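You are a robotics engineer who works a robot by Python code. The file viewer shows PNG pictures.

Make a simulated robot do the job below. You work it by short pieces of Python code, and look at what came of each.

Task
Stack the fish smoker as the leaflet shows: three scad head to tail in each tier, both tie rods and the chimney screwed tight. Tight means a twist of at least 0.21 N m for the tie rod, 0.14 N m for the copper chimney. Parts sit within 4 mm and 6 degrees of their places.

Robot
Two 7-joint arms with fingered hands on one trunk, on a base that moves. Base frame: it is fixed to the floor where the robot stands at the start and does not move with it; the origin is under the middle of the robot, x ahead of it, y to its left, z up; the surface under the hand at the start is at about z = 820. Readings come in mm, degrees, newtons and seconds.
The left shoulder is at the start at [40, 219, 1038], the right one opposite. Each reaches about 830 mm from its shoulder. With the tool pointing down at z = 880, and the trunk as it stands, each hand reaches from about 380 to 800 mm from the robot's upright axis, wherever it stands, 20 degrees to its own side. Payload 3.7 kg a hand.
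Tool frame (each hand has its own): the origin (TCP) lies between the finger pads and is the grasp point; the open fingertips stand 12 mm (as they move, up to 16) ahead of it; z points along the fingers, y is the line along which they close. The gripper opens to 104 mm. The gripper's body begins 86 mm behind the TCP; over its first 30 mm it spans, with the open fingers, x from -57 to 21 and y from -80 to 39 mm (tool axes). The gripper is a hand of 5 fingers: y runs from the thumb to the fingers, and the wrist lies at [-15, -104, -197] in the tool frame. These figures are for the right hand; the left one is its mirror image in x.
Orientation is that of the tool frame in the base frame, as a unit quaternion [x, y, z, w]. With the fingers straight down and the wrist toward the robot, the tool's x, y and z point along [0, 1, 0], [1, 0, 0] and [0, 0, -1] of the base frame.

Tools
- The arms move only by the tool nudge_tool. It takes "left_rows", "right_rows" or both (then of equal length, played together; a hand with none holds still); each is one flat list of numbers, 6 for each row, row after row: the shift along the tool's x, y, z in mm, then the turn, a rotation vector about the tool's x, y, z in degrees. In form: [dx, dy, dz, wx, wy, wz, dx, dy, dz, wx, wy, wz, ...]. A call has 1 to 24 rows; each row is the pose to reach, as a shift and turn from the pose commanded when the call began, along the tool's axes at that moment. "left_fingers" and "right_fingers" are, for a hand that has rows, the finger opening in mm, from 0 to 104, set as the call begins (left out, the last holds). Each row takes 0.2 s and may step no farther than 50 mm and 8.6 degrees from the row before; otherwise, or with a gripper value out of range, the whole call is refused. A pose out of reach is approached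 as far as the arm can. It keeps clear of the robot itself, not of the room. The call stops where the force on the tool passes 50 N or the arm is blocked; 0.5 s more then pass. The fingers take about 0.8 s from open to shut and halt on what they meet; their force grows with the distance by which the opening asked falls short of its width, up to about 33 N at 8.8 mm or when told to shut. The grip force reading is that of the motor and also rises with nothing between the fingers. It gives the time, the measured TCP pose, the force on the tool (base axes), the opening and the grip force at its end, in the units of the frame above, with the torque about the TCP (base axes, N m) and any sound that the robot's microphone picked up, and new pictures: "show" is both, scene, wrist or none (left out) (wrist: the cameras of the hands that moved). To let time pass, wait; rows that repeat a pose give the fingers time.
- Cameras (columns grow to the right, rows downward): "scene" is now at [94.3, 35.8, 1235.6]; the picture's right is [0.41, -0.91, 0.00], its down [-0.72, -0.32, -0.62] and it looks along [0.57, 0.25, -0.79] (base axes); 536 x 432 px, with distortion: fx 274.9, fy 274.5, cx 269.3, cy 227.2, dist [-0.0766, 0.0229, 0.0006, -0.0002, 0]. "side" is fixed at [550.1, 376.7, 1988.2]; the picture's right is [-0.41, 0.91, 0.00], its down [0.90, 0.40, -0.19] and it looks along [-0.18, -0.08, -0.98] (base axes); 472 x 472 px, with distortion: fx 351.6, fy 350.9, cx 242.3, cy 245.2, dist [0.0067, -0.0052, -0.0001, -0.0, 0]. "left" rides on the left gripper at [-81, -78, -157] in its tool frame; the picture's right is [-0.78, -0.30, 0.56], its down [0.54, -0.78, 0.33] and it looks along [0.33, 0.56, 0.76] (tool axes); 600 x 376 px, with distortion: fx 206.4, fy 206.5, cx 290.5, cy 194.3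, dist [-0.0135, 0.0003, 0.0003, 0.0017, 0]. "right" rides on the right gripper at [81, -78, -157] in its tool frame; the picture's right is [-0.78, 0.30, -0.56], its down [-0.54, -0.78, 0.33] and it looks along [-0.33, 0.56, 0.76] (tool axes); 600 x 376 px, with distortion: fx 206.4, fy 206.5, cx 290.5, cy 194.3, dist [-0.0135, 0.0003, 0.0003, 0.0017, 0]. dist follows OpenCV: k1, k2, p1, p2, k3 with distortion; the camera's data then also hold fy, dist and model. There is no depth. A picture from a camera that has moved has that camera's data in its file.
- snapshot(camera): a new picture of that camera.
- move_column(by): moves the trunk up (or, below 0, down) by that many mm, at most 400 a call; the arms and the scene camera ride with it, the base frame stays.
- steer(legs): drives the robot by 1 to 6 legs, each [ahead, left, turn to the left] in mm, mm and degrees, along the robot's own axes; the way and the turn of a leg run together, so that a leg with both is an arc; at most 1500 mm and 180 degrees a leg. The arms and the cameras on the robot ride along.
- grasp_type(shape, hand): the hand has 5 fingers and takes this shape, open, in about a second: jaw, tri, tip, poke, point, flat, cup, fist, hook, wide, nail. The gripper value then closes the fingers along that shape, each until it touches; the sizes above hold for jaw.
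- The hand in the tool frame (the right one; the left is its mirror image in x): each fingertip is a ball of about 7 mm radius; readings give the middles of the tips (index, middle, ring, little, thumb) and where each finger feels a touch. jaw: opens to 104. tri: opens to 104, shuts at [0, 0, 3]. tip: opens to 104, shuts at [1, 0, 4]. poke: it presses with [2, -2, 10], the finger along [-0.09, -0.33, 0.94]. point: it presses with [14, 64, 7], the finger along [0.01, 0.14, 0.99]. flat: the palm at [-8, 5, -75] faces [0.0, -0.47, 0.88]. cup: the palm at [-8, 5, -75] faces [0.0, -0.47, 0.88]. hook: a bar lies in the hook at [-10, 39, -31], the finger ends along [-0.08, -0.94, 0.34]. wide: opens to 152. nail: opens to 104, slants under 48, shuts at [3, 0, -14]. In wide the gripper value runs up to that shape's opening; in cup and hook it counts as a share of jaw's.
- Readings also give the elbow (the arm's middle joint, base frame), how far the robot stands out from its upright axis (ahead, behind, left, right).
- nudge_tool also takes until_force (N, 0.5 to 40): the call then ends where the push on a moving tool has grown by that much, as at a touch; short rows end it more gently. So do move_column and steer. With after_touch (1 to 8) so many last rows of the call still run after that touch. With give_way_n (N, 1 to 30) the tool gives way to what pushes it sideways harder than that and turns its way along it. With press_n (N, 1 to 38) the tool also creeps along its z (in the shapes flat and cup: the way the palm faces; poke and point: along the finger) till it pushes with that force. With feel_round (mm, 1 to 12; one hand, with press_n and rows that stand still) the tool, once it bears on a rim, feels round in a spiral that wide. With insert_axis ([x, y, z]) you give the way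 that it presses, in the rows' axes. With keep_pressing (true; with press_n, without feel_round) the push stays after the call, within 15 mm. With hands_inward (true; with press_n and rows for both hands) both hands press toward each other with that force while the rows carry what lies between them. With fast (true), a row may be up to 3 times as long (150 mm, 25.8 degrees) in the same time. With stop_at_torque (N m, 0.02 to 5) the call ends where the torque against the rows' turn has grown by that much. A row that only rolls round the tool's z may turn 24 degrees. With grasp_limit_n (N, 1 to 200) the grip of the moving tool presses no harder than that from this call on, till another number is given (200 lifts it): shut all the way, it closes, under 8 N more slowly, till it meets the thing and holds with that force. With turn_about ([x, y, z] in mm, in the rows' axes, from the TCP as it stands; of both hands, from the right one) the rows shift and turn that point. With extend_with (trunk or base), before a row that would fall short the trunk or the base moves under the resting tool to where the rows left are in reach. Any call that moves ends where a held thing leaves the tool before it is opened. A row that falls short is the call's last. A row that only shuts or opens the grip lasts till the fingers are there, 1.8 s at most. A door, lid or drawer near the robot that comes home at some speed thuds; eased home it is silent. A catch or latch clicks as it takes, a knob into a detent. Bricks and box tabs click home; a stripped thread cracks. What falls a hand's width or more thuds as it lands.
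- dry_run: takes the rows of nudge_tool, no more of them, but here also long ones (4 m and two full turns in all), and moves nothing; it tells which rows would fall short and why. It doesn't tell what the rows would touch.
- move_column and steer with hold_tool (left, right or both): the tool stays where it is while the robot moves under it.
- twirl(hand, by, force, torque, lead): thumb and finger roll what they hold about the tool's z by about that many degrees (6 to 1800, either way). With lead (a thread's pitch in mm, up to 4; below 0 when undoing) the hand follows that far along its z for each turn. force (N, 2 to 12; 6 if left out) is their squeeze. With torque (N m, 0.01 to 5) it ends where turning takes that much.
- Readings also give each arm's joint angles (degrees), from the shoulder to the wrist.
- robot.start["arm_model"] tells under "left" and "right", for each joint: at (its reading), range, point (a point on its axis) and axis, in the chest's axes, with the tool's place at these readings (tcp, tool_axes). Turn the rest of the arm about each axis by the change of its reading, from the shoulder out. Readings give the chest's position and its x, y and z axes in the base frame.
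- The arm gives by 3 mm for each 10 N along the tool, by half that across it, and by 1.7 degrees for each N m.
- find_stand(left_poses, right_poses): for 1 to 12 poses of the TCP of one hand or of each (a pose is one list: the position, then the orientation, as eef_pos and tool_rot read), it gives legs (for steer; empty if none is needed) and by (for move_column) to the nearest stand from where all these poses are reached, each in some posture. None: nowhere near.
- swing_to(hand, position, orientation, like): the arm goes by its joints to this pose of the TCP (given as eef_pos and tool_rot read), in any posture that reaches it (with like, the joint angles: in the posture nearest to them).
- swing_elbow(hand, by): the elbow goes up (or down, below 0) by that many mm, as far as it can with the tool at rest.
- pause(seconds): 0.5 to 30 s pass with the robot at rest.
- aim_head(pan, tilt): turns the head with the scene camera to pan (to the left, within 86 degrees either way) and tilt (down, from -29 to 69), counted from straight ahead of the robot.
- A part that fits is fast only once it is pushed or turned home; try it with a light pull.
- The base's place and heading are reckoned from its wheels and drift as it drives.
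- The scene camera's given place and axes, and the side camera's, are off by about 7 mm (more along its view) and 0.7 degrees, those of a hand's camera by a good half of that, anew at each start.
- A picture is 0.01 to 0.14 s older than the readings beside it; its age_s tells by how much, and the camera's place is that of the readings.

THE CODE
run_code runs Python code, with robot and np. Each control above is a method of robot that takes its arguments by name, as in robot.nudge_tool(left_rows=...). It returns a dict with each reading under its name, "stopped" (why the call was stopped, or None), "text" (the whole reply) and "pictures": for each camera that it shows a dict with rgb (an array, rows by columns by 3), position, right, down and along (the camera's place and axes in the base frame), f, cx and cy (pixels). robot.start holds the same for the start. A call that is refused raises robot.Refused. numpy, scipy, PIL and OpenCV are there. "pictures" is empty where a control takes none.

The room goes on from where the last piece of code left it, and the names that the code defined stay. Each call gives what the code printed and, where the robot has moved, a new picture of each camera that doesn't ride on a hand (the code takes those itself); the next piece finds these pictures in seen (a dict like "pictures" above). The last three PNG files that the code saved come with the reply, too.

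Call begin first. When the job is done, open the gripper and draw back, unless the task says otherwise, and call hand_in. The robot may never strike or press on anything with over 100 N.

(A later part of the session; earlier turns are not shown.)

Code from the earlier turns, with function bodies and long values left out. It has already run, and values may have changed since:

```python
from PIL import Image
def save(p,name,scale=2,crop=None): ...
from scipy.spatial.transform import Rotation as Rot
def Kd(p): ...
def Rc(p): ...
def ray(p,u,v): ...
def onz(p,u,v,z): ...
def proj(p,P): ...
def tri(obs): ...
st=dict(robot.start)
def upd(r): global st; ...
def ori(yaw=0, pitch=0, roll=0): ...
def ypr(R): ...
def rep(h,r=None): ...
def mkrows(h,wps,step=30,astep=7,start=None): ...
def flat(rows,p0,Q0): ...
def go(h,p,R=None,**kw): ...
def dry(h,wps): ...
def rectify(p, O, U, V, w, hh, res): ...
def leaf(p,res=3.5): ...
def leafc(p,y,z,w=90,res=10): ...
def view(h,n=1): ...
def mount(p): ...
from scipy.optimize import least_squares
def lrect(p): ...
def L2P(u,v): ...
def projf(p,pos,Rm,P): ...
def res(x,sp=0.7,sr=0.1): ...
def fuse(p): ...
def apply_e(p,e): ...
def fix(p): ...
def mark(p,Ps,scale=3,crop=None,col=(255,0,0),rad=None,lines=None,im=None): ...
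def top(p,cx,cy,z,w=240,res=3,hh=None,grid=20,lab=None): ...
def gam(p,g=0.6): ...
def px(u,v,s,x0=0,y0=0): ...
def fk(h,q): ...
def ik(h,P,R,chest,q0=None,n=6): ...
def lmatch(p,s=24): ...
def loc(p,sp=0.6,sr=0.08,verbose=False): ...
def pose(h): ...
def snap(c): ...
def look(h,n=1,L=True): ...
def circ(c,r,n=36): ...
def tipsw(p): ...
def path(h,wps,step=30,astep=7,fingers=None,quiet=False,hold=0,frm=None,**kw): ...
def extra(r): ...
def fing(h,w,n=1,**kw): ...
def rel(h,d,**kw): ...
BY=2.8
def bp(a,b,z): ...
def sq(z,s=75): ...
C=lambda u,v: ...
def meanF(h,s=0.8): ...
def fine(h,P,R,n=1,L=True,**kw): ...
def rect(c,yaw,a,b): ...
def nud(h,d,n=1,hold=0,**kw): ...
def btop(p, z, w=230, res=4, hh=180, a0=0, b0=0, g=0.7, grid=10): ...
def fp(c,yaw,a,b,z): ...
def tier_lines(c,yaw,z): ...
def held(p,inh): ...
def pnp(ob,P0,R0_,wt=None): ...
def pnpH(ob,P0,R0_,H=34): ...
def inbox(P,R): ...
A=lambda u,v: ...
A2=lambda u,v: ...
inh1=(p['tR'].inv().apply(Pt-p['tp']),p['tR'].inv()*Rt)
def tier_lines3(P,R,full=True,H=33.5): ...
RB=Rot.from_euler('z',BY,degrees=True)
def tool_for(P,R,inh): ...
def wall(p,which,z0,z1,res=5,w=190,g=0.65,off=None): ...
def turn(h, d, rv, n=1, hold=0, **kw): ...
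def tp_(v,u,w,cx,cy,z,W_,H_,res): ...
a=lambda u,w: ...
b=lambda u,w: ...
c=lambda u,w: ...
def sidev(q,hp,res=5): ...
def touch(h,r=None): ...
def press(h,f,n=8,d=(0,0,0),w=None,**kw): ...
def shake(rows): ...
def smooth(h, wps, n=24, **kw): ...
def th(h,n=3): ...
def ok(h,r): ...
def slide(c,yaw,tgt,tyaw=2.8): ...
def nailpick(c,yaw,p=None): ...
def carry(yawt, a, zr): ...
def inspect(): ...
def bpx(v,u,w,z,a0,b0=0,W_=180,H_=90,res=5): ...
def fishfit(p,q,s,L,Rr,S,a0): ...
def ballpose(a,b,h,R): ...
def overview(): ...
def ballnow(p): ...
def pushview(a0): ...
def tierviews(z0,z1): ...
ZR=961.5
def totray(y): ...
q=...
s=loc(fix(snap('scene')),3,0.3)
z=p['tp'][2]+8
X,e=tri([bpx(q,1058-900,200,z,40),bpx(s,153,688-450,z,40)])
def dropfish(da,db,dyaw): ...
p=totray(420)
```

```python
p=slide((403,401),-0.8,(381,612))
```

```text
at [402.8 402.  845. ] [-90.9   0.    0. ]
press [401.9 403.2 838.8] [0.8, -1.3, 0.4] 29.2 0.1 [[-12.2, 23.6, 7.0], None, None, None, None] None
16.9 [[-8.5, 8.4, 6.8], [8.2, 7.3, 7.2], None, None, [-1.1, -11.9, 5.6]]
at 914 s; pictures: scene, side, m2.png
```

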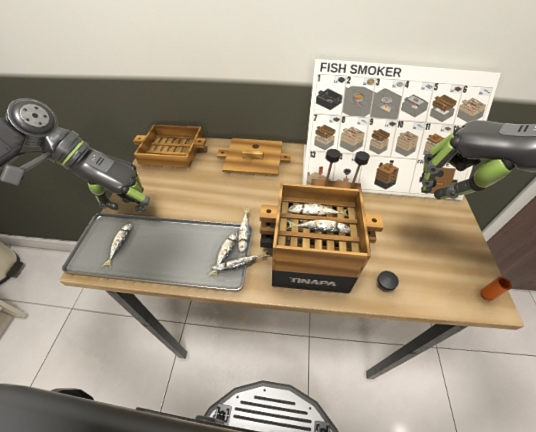

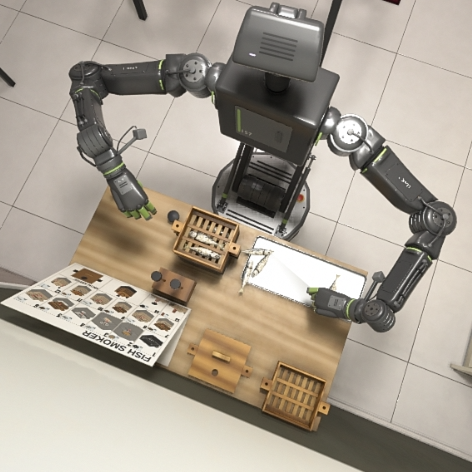

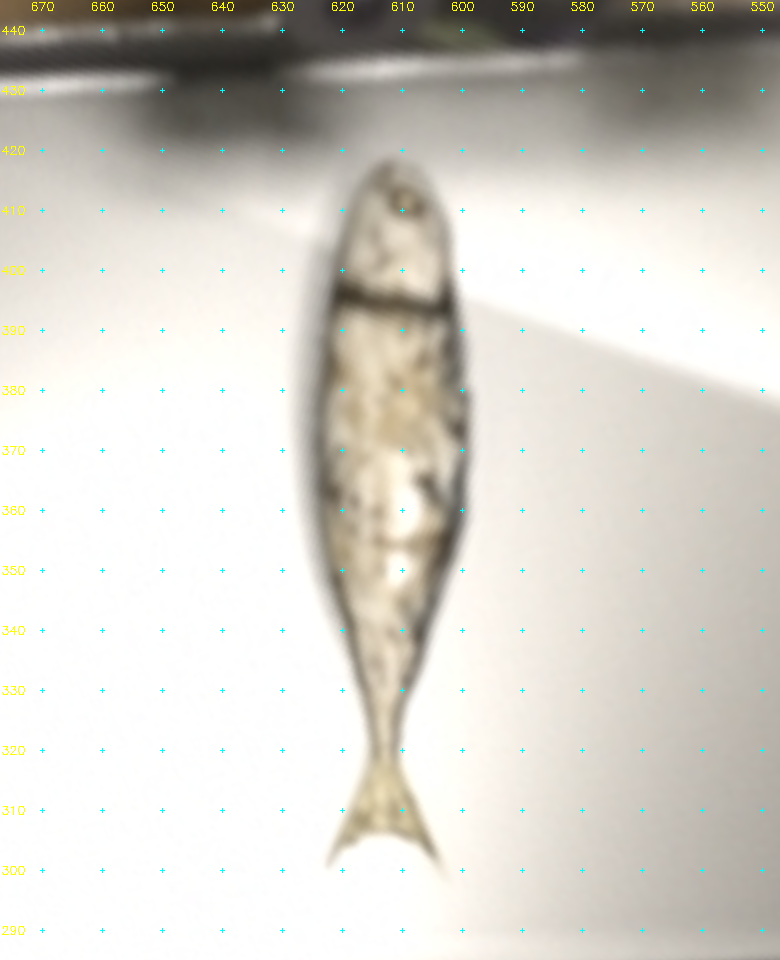

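```python
pg=nailpick((370.2,612.5),-0.7,p)
if pg is not None:
    if carry(2.8,-40,ZR):
        p,q=inspect()
```

```text
at [372.5 611.3 826.7] [-90.6   0.3   0.2]
press [371.4 610.3 816.6] [-0.5, 0.1, 2.5] 38.3 0.1 [[-5.3, 22.1, -7.2], None, None, None, None] None
press [371.8 610.8 816.8] [0.8, 0.5, 3.1] 19.5 4.9 [[-4.0, 9.9, -10.7], None, None, None, [-2.5, -16.8, -15.0]] None
926.0 [373.9 611.  830.9] 18.7 4.8 [[-3.5, 7.9, -12.0], None, None, None, [-1.6, -15.8, -15.5]] None
927.0 [[-3.5, 8.0, -11.6], [-2.0, -16.6, -14.8]] 18.3 5.0 [[-3.9, 12.8, -14.3], [-1.3, -21.7, -15.7]]
left t 932.7 pos [410.4 430.8 856.9] ypr [ 3.1 -0.1  0.5] F [0.1, 0.0, 0.2] T [0.0, 0.02, 0.01] w 19.2 gf 5.1 stop None
   > left_touch: [[-3.0, 8.2, -12.8], -, -, -, [-0.8, -16.0, -13.9]]
left t 936.2 pos [422.8 410.4 974.7] ypr [ 3.1 -0.2  0. ] F [0.0, -0.3, -0.2] T [0.01, 0.0, 0.0] w 19.5 gf 4.8 stop None
   > left_touch: [[-2.7, 7.9, -12.2], -, -, -, [-1.7, -16.2, -15.3]]
left t 949.5 pos [348.9 193.3 976. ] ypr [2.6 0.3 0.2] F [-1.0, 0.1, -1.0] T [-0.03, -0.01, 0.01] w 18.9 gf 5.2 stop None
   > left_touch: [[-3.4, 7.3, -12.3], -, -, -, [-2.0, -17.5, -15.3]]
(array([-40.3,  12.3, 976.6]), array([-0.1, -0.4,  0.1])) [ 0.7  0.1  0.  -0.  -0.1  0.1]
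at 951 s; pictures: scene, side, m2.png
```

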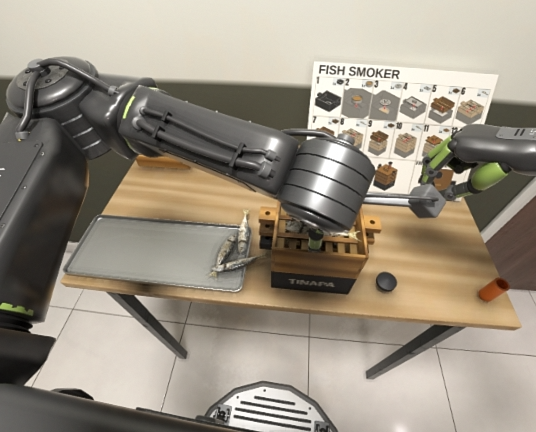

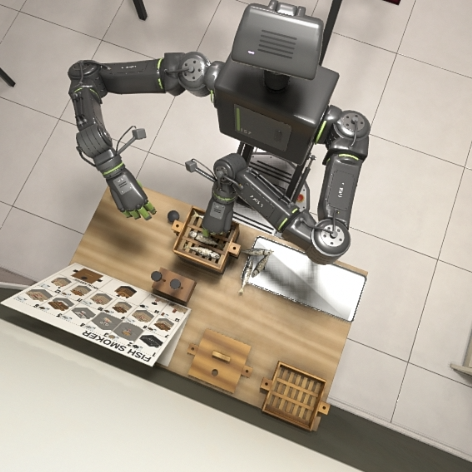

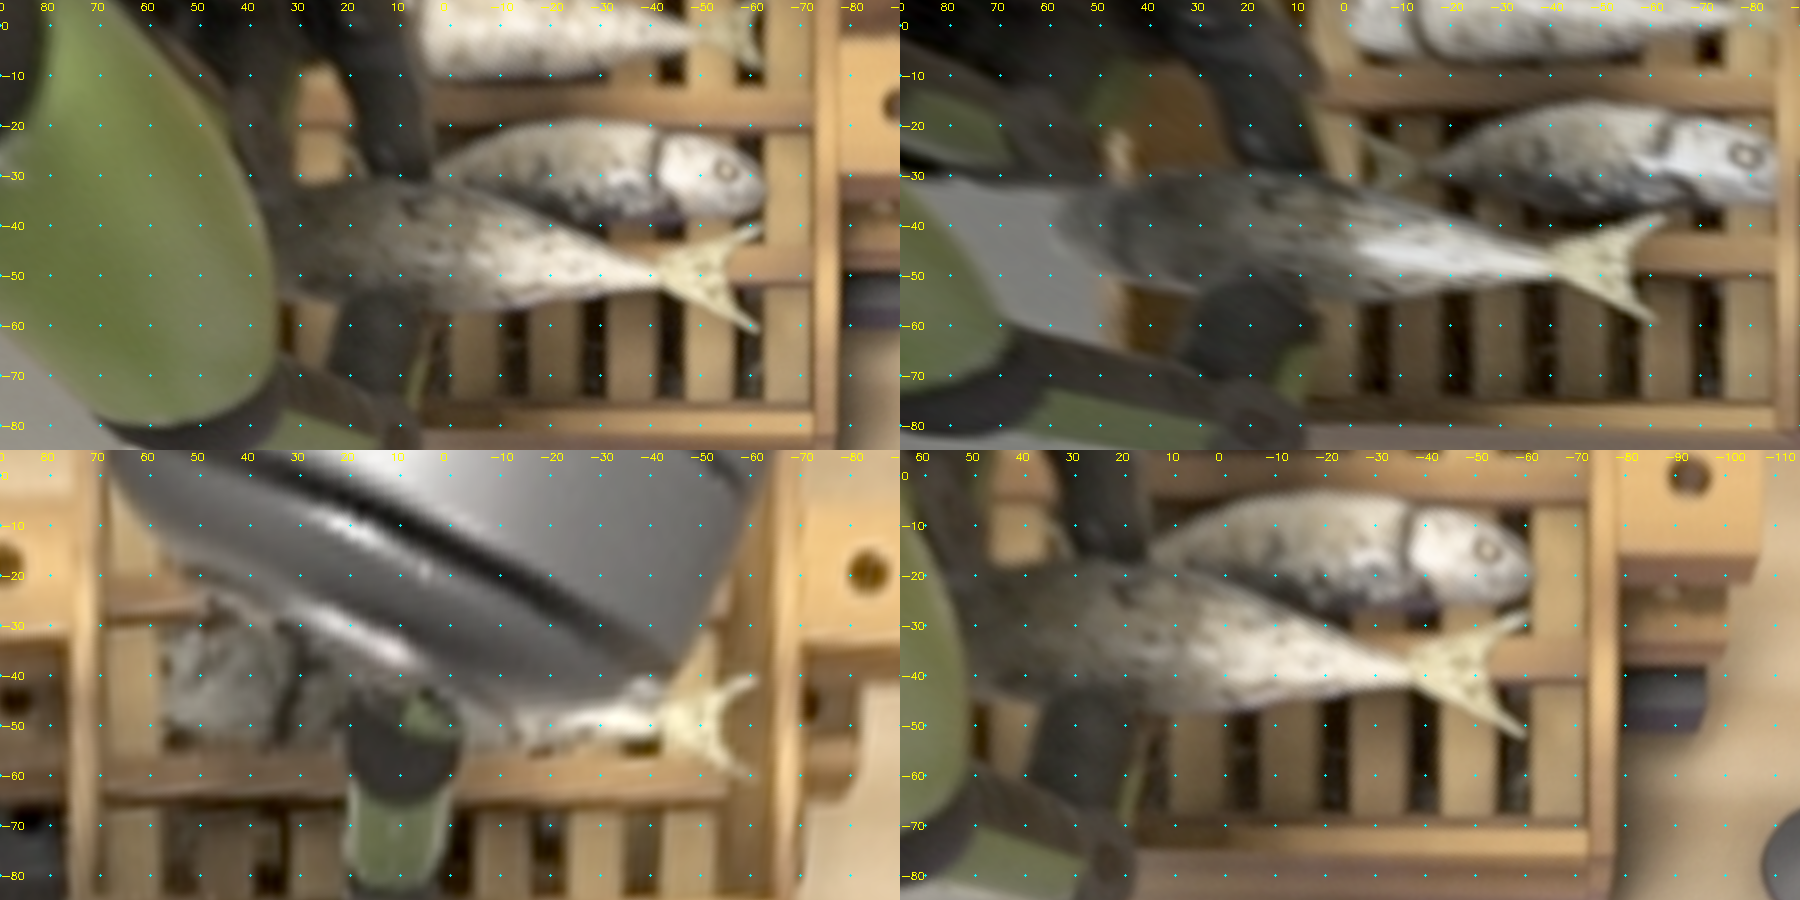

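```python
s=loc(fix(snap('scene')),3,0.3)
ctr,fy=fishfit(p,q,s,(655,274),(1548,265),(660,721),-40)
def corr(ctr,fy,tp,atgt,btgt=-0.3):
    dy=-fy-2.3;t=inbox(tp,RB)[0]
    c2=t+Rot.from_euler('z',dy,degrees=True).apply(ctr-t)
    return atgt+2.8-c2[0],btgt-c2[1],dy
c_=corr(ctr,fy,p['tp'],-41.8);print(c_)
p=dropfish(*c_)
```

```text
951.5 [[-2.6, 7.2, -12.2], [-2.0, -17.4, -15.0]] 18.9 4.4 [[-4.0, 10.8, -13.0], [-1.8, -22.2, -14.8]]
ped [-49.9 -41.4 986.2] [0.6 1.  0.5] grip [-45.5  10.  990.2] len 51.573871959931076 yaw -4.896343058619702 centre [-46.5  -1.6 989.3]
(np.float64(6.853432033155904), np.float64(1.5399164461744064), np.float64(2.596343058619702))
   > stopped in row 12 (left hand): the force on the tool changed by as much as was asked; the commanded pose now lies on the row's line, as far along as the tool go
[[-3.2, 6.9, -11.7], None, None, None, [-0.9, -19.6, -14.8]]
(array([-33.8,  14.2, 953.5]), array([ 92.1,   0.2, 179.8]))
None [0.3, 0.3, 0.7] 32.7 None
left t 962.0 pos [ 408.1  244.  1012.5] ypr [ 2.9 -0.1  0.2] F [-0.4, -0.1, -0.8] T [-0.02, 0.0, 0.0] w 32.6 gf 0.1 stop None
at 963 s; pictures: scene, side, m2.png
```

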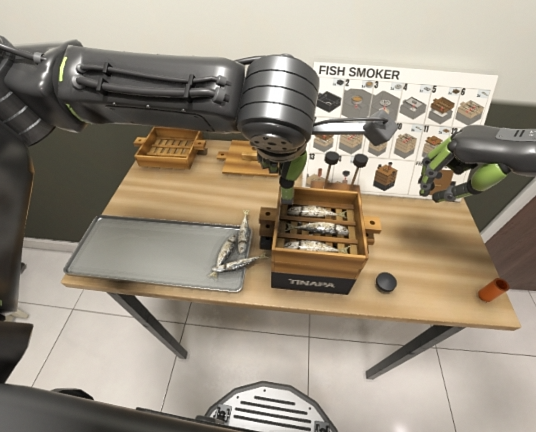

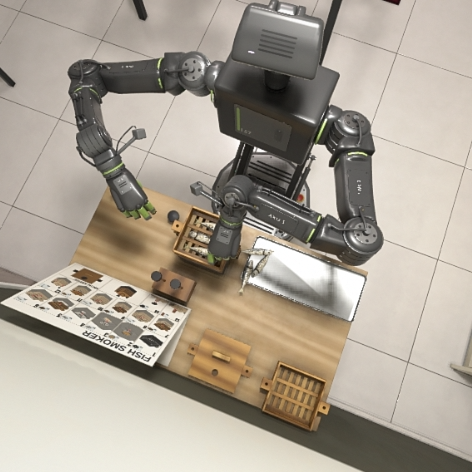

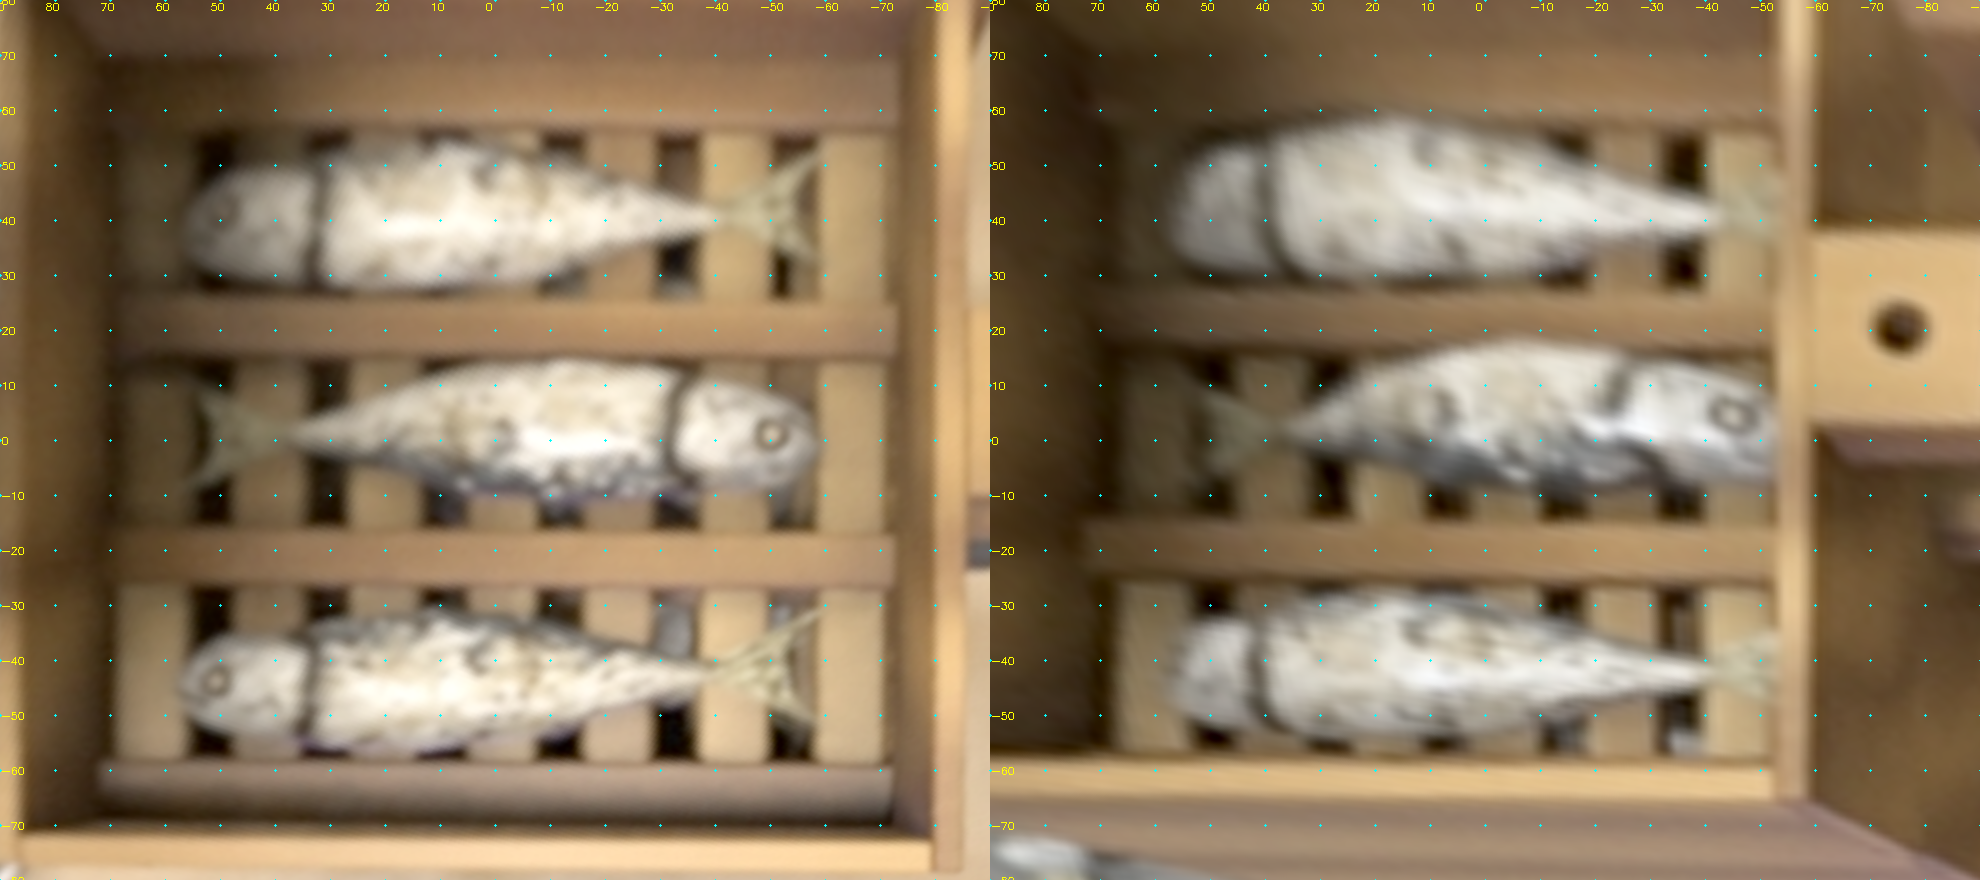

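```python
print(st['chest position'],st['trunk travel left (down, up)'])
upd(robot.move_column(by=30));print(st['chest position'],pose('right')[0],pose('left')[0])
upd(robot.grasp_type(shape='tri',hand='left'))
upd(robot.nudge_tool(left_rows=[0.]*6,left_fingers=22,grasp_limit_n=200))
path('left',[([470,450,1030],ori(2.7,5)),([625,632,925],ori(2.7,10))],step=25,hold=1)
p=look('left');print(p.get('e'),p['tp'])
save(top(p,705,612,860,260,4,hh=220,grid=20),'m2.png',1)
```

```text
[-27.5, 212.5, 1126.0] [-364.0, 107.0]
[-27.0, 212.9, 1154.2] [ 398.9   21.6 1075.1] [ 407.1  242.5 1042.8]
left t 972.4 pos [625.3 633.1 925.4] ypr [2.5 9.9 0.1] F [0.2, 0.8, -0.5] T [0.01, -0.02, -0.02] w 23.4 gf 0.1 stop None
None [625.3 632.9 925.3]
at 973 s; pictures: scene, side, m2.png
```

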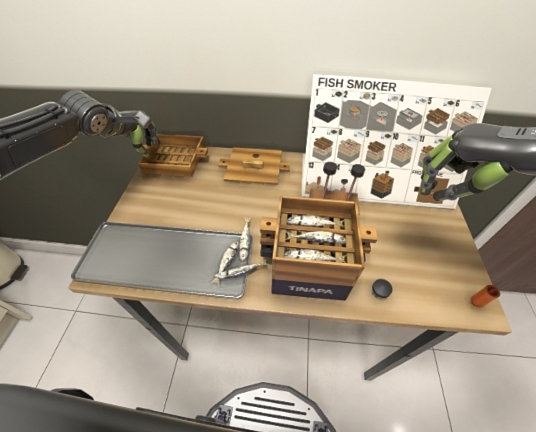

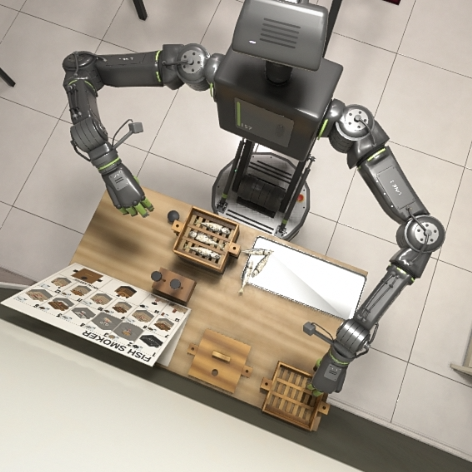

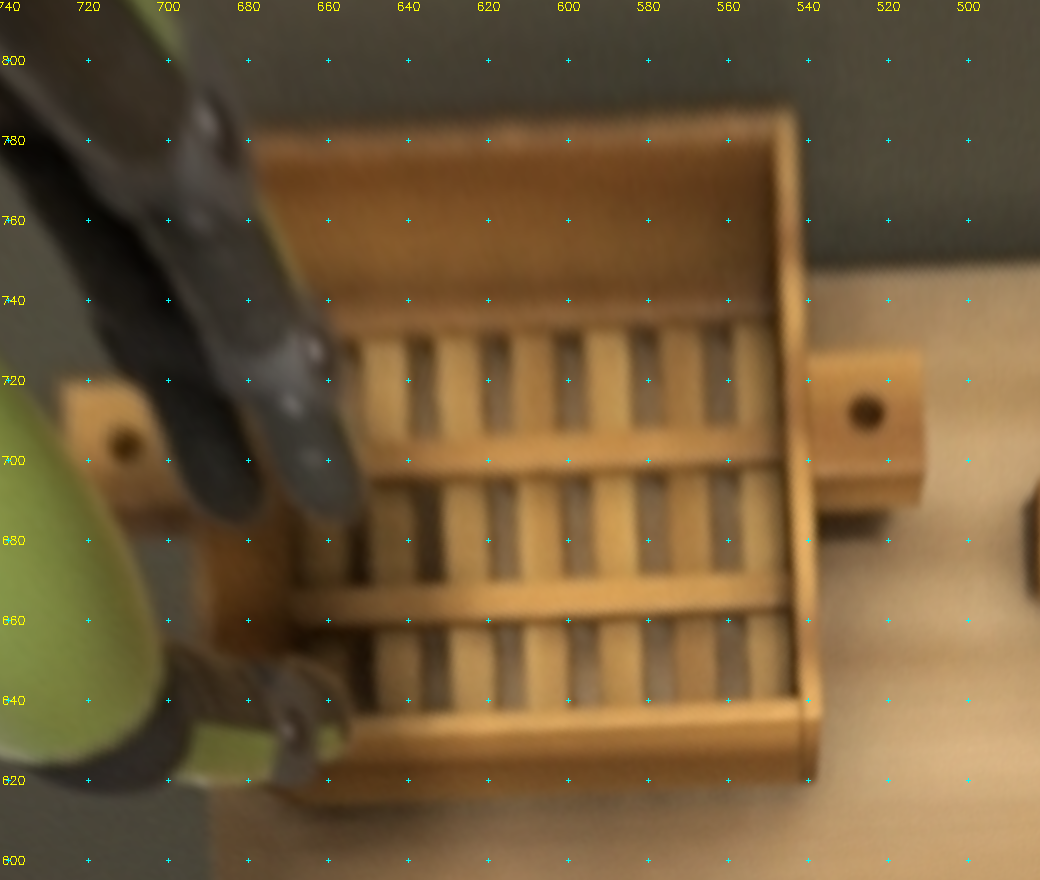

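```python
T3=(707.8,617.7);Y3=2.5
Rg=ori(Y3,10)
go('left',fp(T3,Y3,-72.5,0,882),Rg,frm=p,quiet=True,hold=1,step=15)
p=fine('left',fp(T3,Y3,-72.5,0,878),Rg)
r=go('left',fp(T3,Y3,-72.5,0,851),Rg,frm=p,step=5,until_force=3)
print(r.get('left_touch'))
if not r['stopped']:
    r=fing('left',0,3,grasp_limit_n=200)
    r=turn('left',[-3,0,12],Rot.from_euler('z',Y3,degrees=True).apply([0,-5,0]),4,1);print(r.get('left_touch'),st['left_wrist_force'],st['left_wrist_torque'],st['left_gripper_width'])
    r=turn('left',[-5,0,18],Rot.from_euler('z',Y3,degrees=True).apply([0,-6,0]),5,2);print(r.get('left_touch'),st['left_wrist_force'],st['left_wrist_torque'],st['left_gripper_width'])
    p=look('left');print(p['tp'],ypr(p['tR']))
    P,R=held(p,inh1);print(P,R.as_euler('ZYX',degrees=True))
    Image.fromarray(mark(p,[],scale=4,crop=(200,40,450,300),lines=tier_lines3(P,R))).save('m1.png')
```

```text
at [635.7 615.6 878.6] [ 2.5 10.   0.1]
left t 977.1 pos [636.3 613.8 850.1] ypr [ 2.6 10.  -0.5] F [-0.2, -0.6, -0.4] T [-0.01, -0.02, 0.0] w 23.4 gf 0.0 stop None
None
left t 978.8 pos [636.  614.  849.6] ypr [ 2.4 10.1 -0.4] F [0.6, 0.3, 0.3] T [-0.01, 0.01, -0.02] w 0.2 gf 33.0 stop None
   > left_mean force: [-0.09, 0.08, 0.24]
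   > left_touch: [[-6.2, 3.8, 2.6], [9.1, 2.6, 2.8], -, -, [1.0, -1.8, 2.9]]
   > right_mean force: [-0.16, 0.01, 0.07]
[[-7.5, 5.2, 1.7], [8.0, 4.0, 3.6], None, None, [-0.7, -1.5, 3.8]] [-0.2, -0.6, -0.8] [0.02, 0.14, -0.01] 0.2
[[-8.2, 4.7, 2.6], [8.0, 4.2, 2.4], None, None, [0.8, -0.6, 3.9]] [0.1, 1.0, -1.3] [-0.07, 0.13, 0.02] 0.2
[626.2 613.6 881.3] [ 2.4 21.  -0.5]
[699.4 617.4 892.9] [ 2.5 -0.9 -1.3]
at 982 s; pictures: scene, side, m1.png
```

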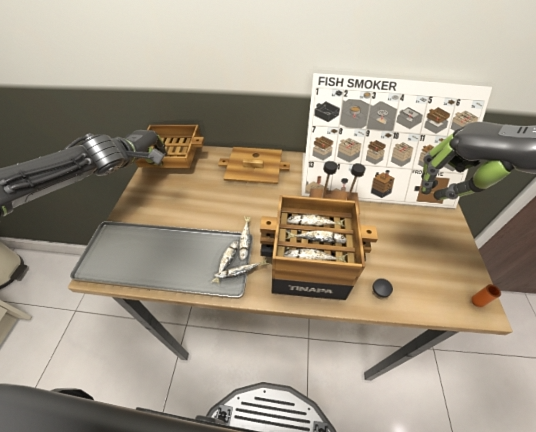

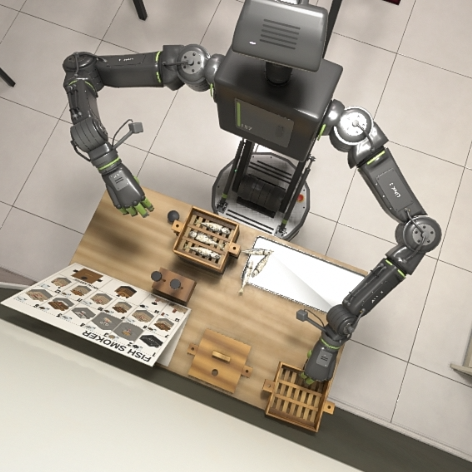

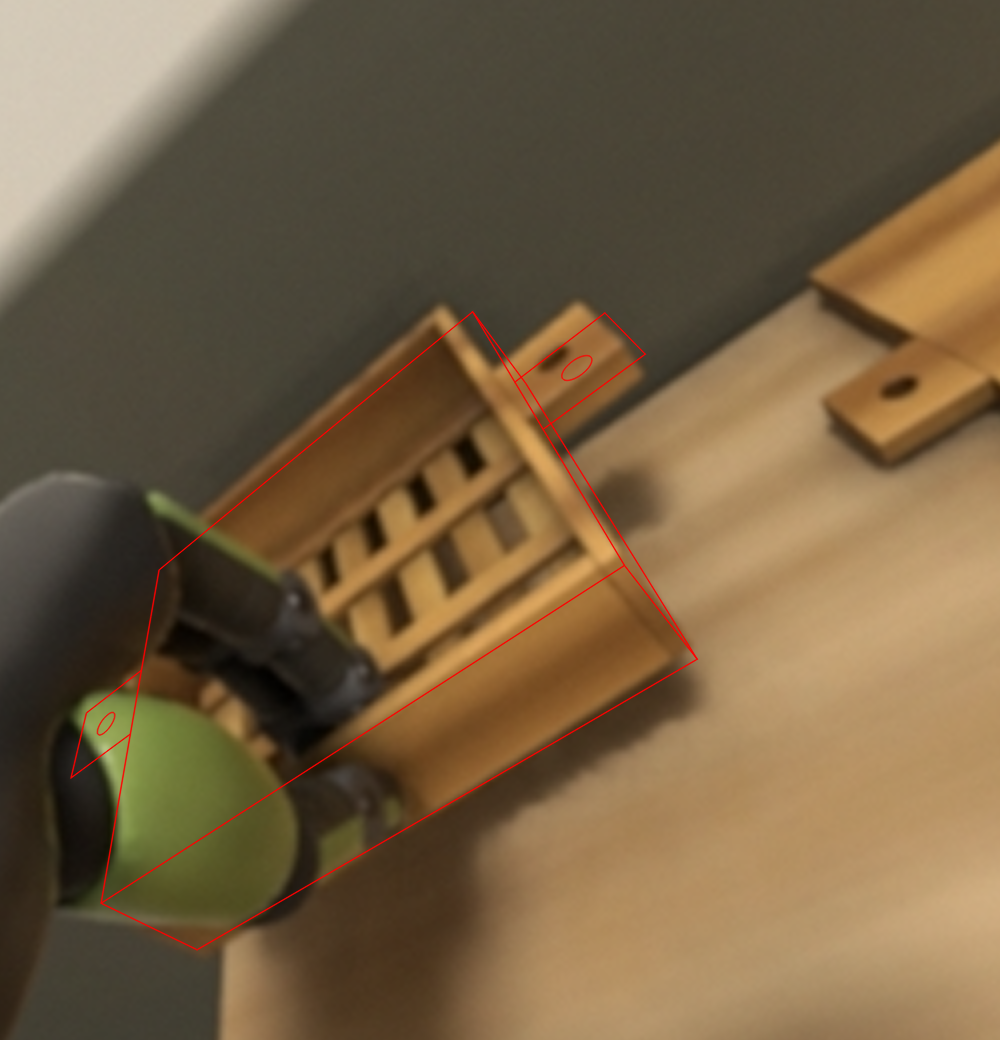

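```python
go('right',[420,-10,1017],ori(65,45),quiet=True)
Rc_=ori(BY,21)
r=smooth('left',[([560,590,930],Rc_)],n=12);print(r.get('left_touch'))
p=look('left');P,R=held(p,inh1)
Image.fromarray(mark(p,[],scale=5,crop=(220,80,420,300),lines=tier_lines3(P,R))).save('m1.png')
```

```text
> left_touch: [[-9.7, 3.3, 2.6], [9.1, 3.3, 3.3], -, -, [0.0, -2.1, 4.1]]
left t 986.8 pos [559.1 589.5 929.5] ypr [ 3.1 21.1  0. ] F [-0.1, -0.4, -0.8] T [-0.05, 0.11, -0.01] w 0.2 gf 32.7 stop None
   > left_touch: [[-9.5, 5.4, 1.8], [7.9, 2.6, 3.3], -, -, [-1.3, -2.0, 3.8]]
[[-9.5, 5.4, 1.8], [7.9, 2.6, 3.3], None, None, [-1.3, -2.0, 3.8]]
at 987 s; pictures: scene, side, m1.png
```

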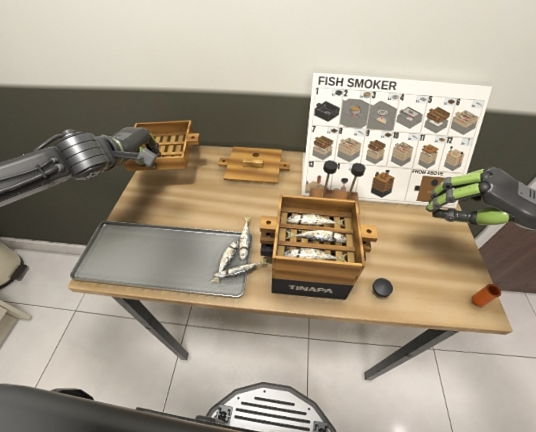

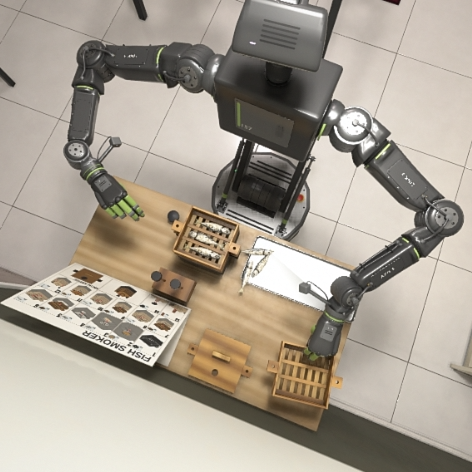

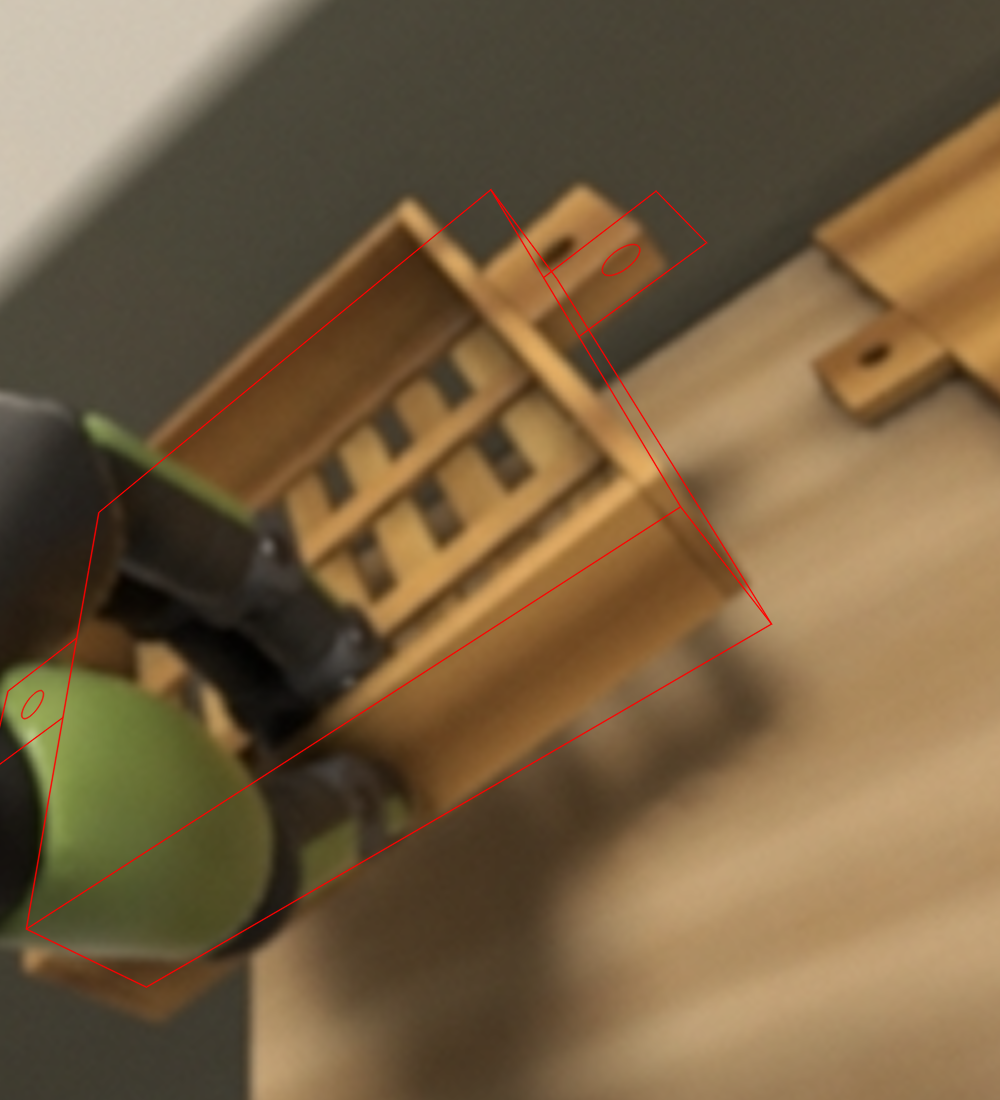

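```python
def pnp1(p,pts,uvs,P0,R0_):
    def f(x):
        R=Rot.from_rotvec(x[3:],degrees=True)*R0_
        return (proj(p,P0+x[:3]+R.apply(pts))-uvs).ravel()
    o=least_squares(f,np.zeros(6));x=o.x
    return P0+x[:3],Rot.from_rotvec(x[3:],degrees=True)*R0_,np.abs(o.fun).max()
pts=np.array([[75,-77,0],[-75,-77,0],[-75,-77,-36],[0,-92,0],[15,-106,0],[-15,-106,0],[-75,77,-36],[-75,77,0]],float)
uvs=np.array([px(u,v,5,220,80) for u,v in [(409,197),(665,473),(748,585),(557,250),(582,183),(638,224),(160,1022),(22,965)]])
P,R,e=pnp1(p,pts,uvs,*held(p,inh1));print(P,R.as_euler('ZYX',degrees=True),e)
inh3=(p['tR'].inv().apply(P-p['tp']),p['tR'].inv()*R)
th('left',2)
p=look('left');P,R=held(p,inh3)
Image.fromarray(mark(p,[],scale=5,crop=(220,80,420,300),lines=tier_lines3(P,R,H=36))).save('m1.png')
```

```text
[630.9 602.2 947. ] [10.6 -4.8 -0.8] 0.7205190047931183
988.3 [[-9.1, 4.4, 2.4], [7.9, 2.8, 3.1], [-1.0, -2.4, 3.8]] 0.2 33.4 [[-9.9, 6.5, 2.9], [-0.4, -6.0, 3.4]]
at 989 s; pictures: scene, side, m1.png
```

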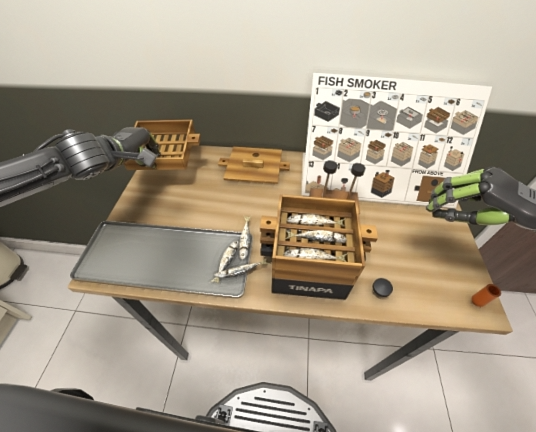

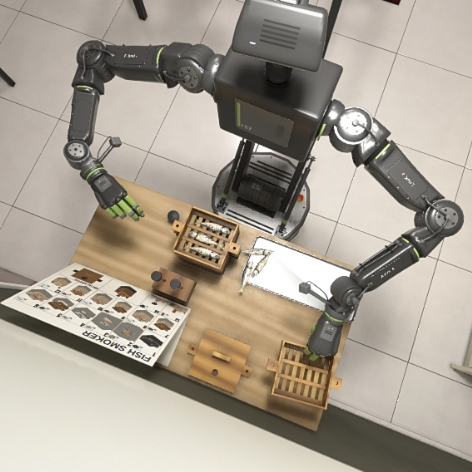

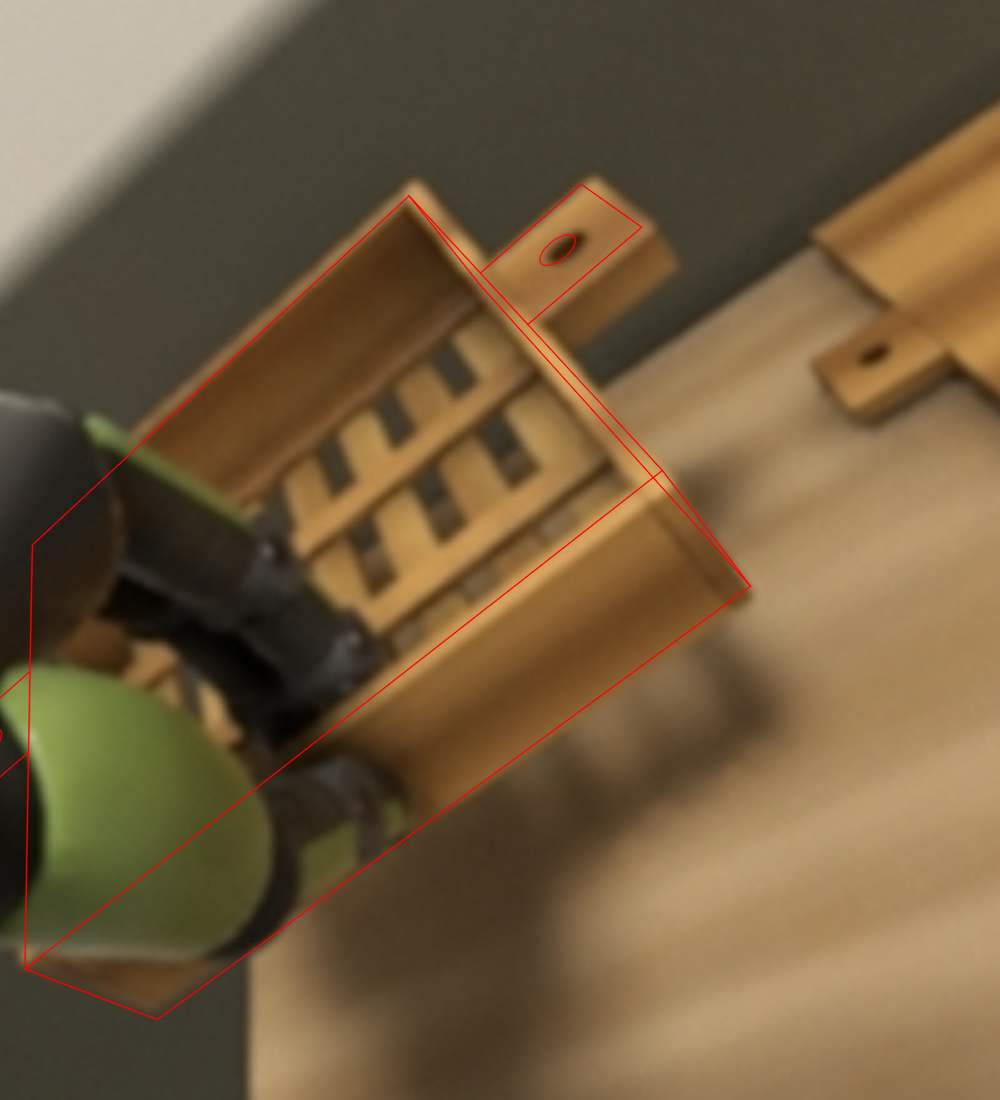

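```python
Rl=ori(BY-6,15)
r=smooth('left',[([480,585,875],Rl)],n=12,until_force=3);print(r.get('left_touch'))
p=look('left');P,R=held(p,inh3);print(P,R.as_euler('ZYX',degrees=True))
Image.fromarray(mark(p,[],scale=5,crop=(220,80,420,300),lines=tier_lines3(P,R,H=36))).save('m1.png')
```

```text
left t 993.4 pos [480.6 585.2 874.6] ypr [-3.4 15.4 -0.1] F [0.3, -0.8, -1.5] T [0.0, 0.07, 0.01] w 0.2 gf 33.0 stop None
   > left_touch: [[-9.4, 4.4, 2.5], [7.9, 2.9, 1.8], -, -, [-0.2, -2.6, 4.3]]
[[-9.4, 4.4, 2.5], [7.9, 2.9, 1.8], None, None, [-0.2, -2.6, 4.3]]
[554.4 590.4 884.3] [ 4.1  0.9 -0.3]
at 994 s; pictures: scene, side, m1.png
```

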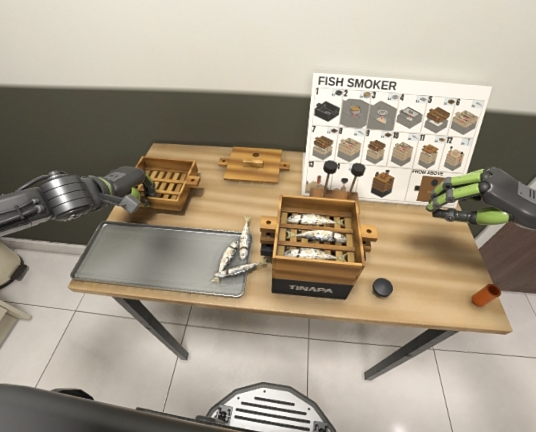

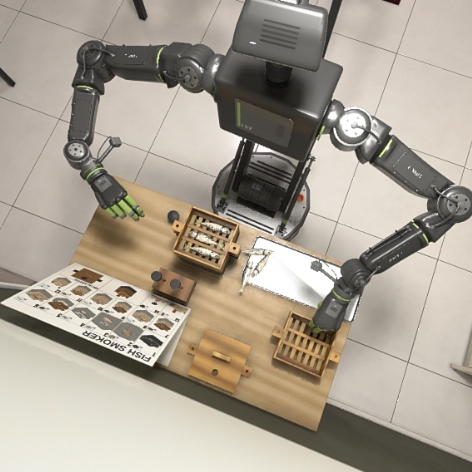

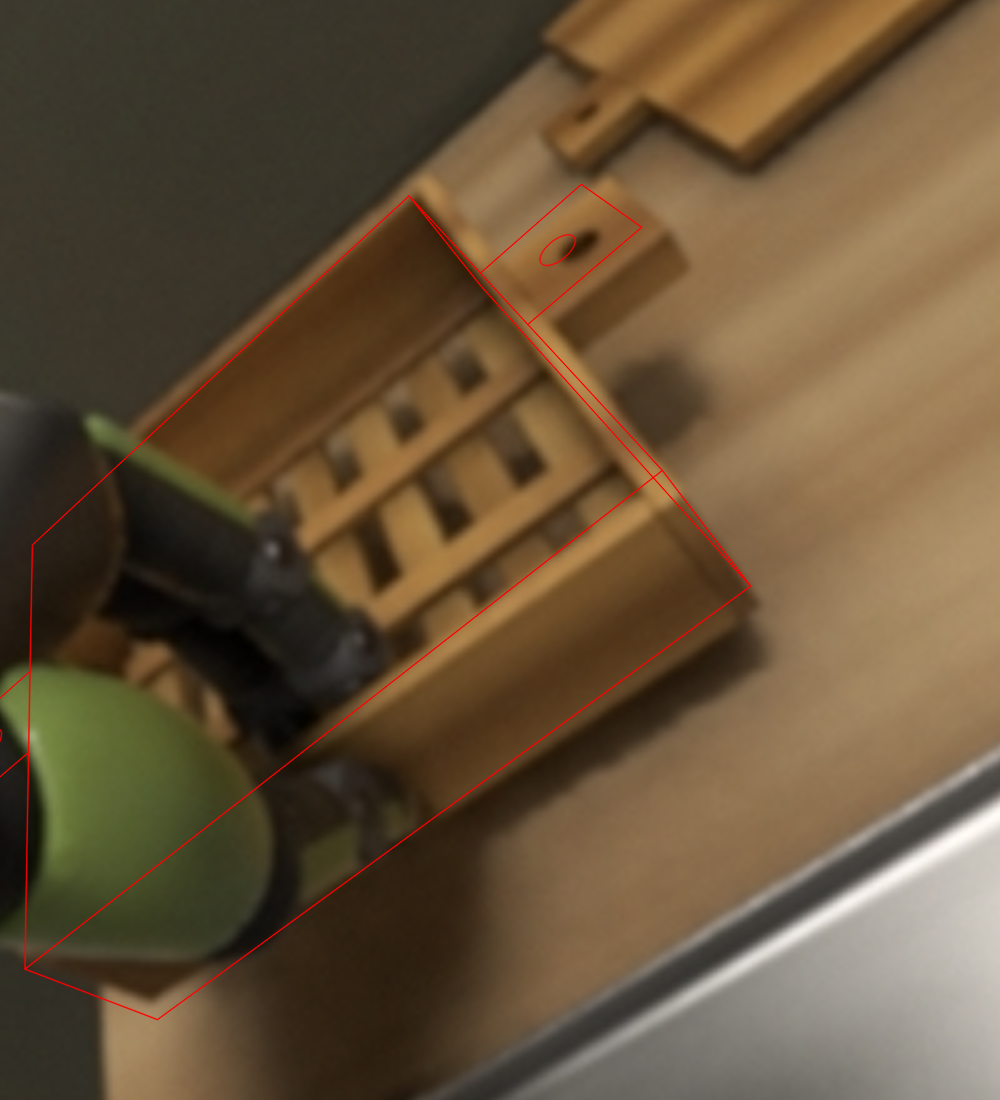

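```python
r=turn('left',[-8,0,-30],[0,0,2.5],12,0,until_force=3);rep('left')
r=turn('left',[0,0,-0.3],[0,4,0],2,1,until_force=3);rep('left')
fing('left',22,3)
nud('left',[0,0,40],5,0,until_force=4)
go('left',[462,610,925],ori(2.7,10),quiet=True,hold=1,step=15)
p=look('left');save(top(p,545,590,860,260,4,hh=220,grid=20),'m2.png',1)
```

```text
> stopped in row 12 (left hand): the force on the tool changed by as much as was asked; the commanded pose now lies on the row's line, as far along as the tool go
left t 996.9 pos [473.8 585.8 849.1] ypr [-1.4 15.4 -0.1] F [-0.4, -0.3, -0.6] T [0.04, 0.12, 0.01] w 0.2 gf 32.5 stop stopped in row 12 (left hand): the force on the tool changed by as much as was asked; the commanded pose now lies on the row's line, as far along as the tool got
left t 997.8 pos [472.2 586.  849.6] ypr [-1.  11.2  0.1] F [0.1, 0.2, 1.4] T [-0.05, 0.05, 0.01] w 0.2 gf 32.7 stop None
left t 999.4 pos [473.3 585.3 848.2] ypr [-1.  11.4  0.2] F [-0.5, -0.9, 0.0] T [-0.03, 0.02, 0.0] w 24.6 gf 0.1 stop None
   > left_mean force: [0.38, 0.13, 0.4]
   > right_mean force: [-0.03, -0.04, -0.06]
at 1003 s; pictures: scene, side, m2.png
```

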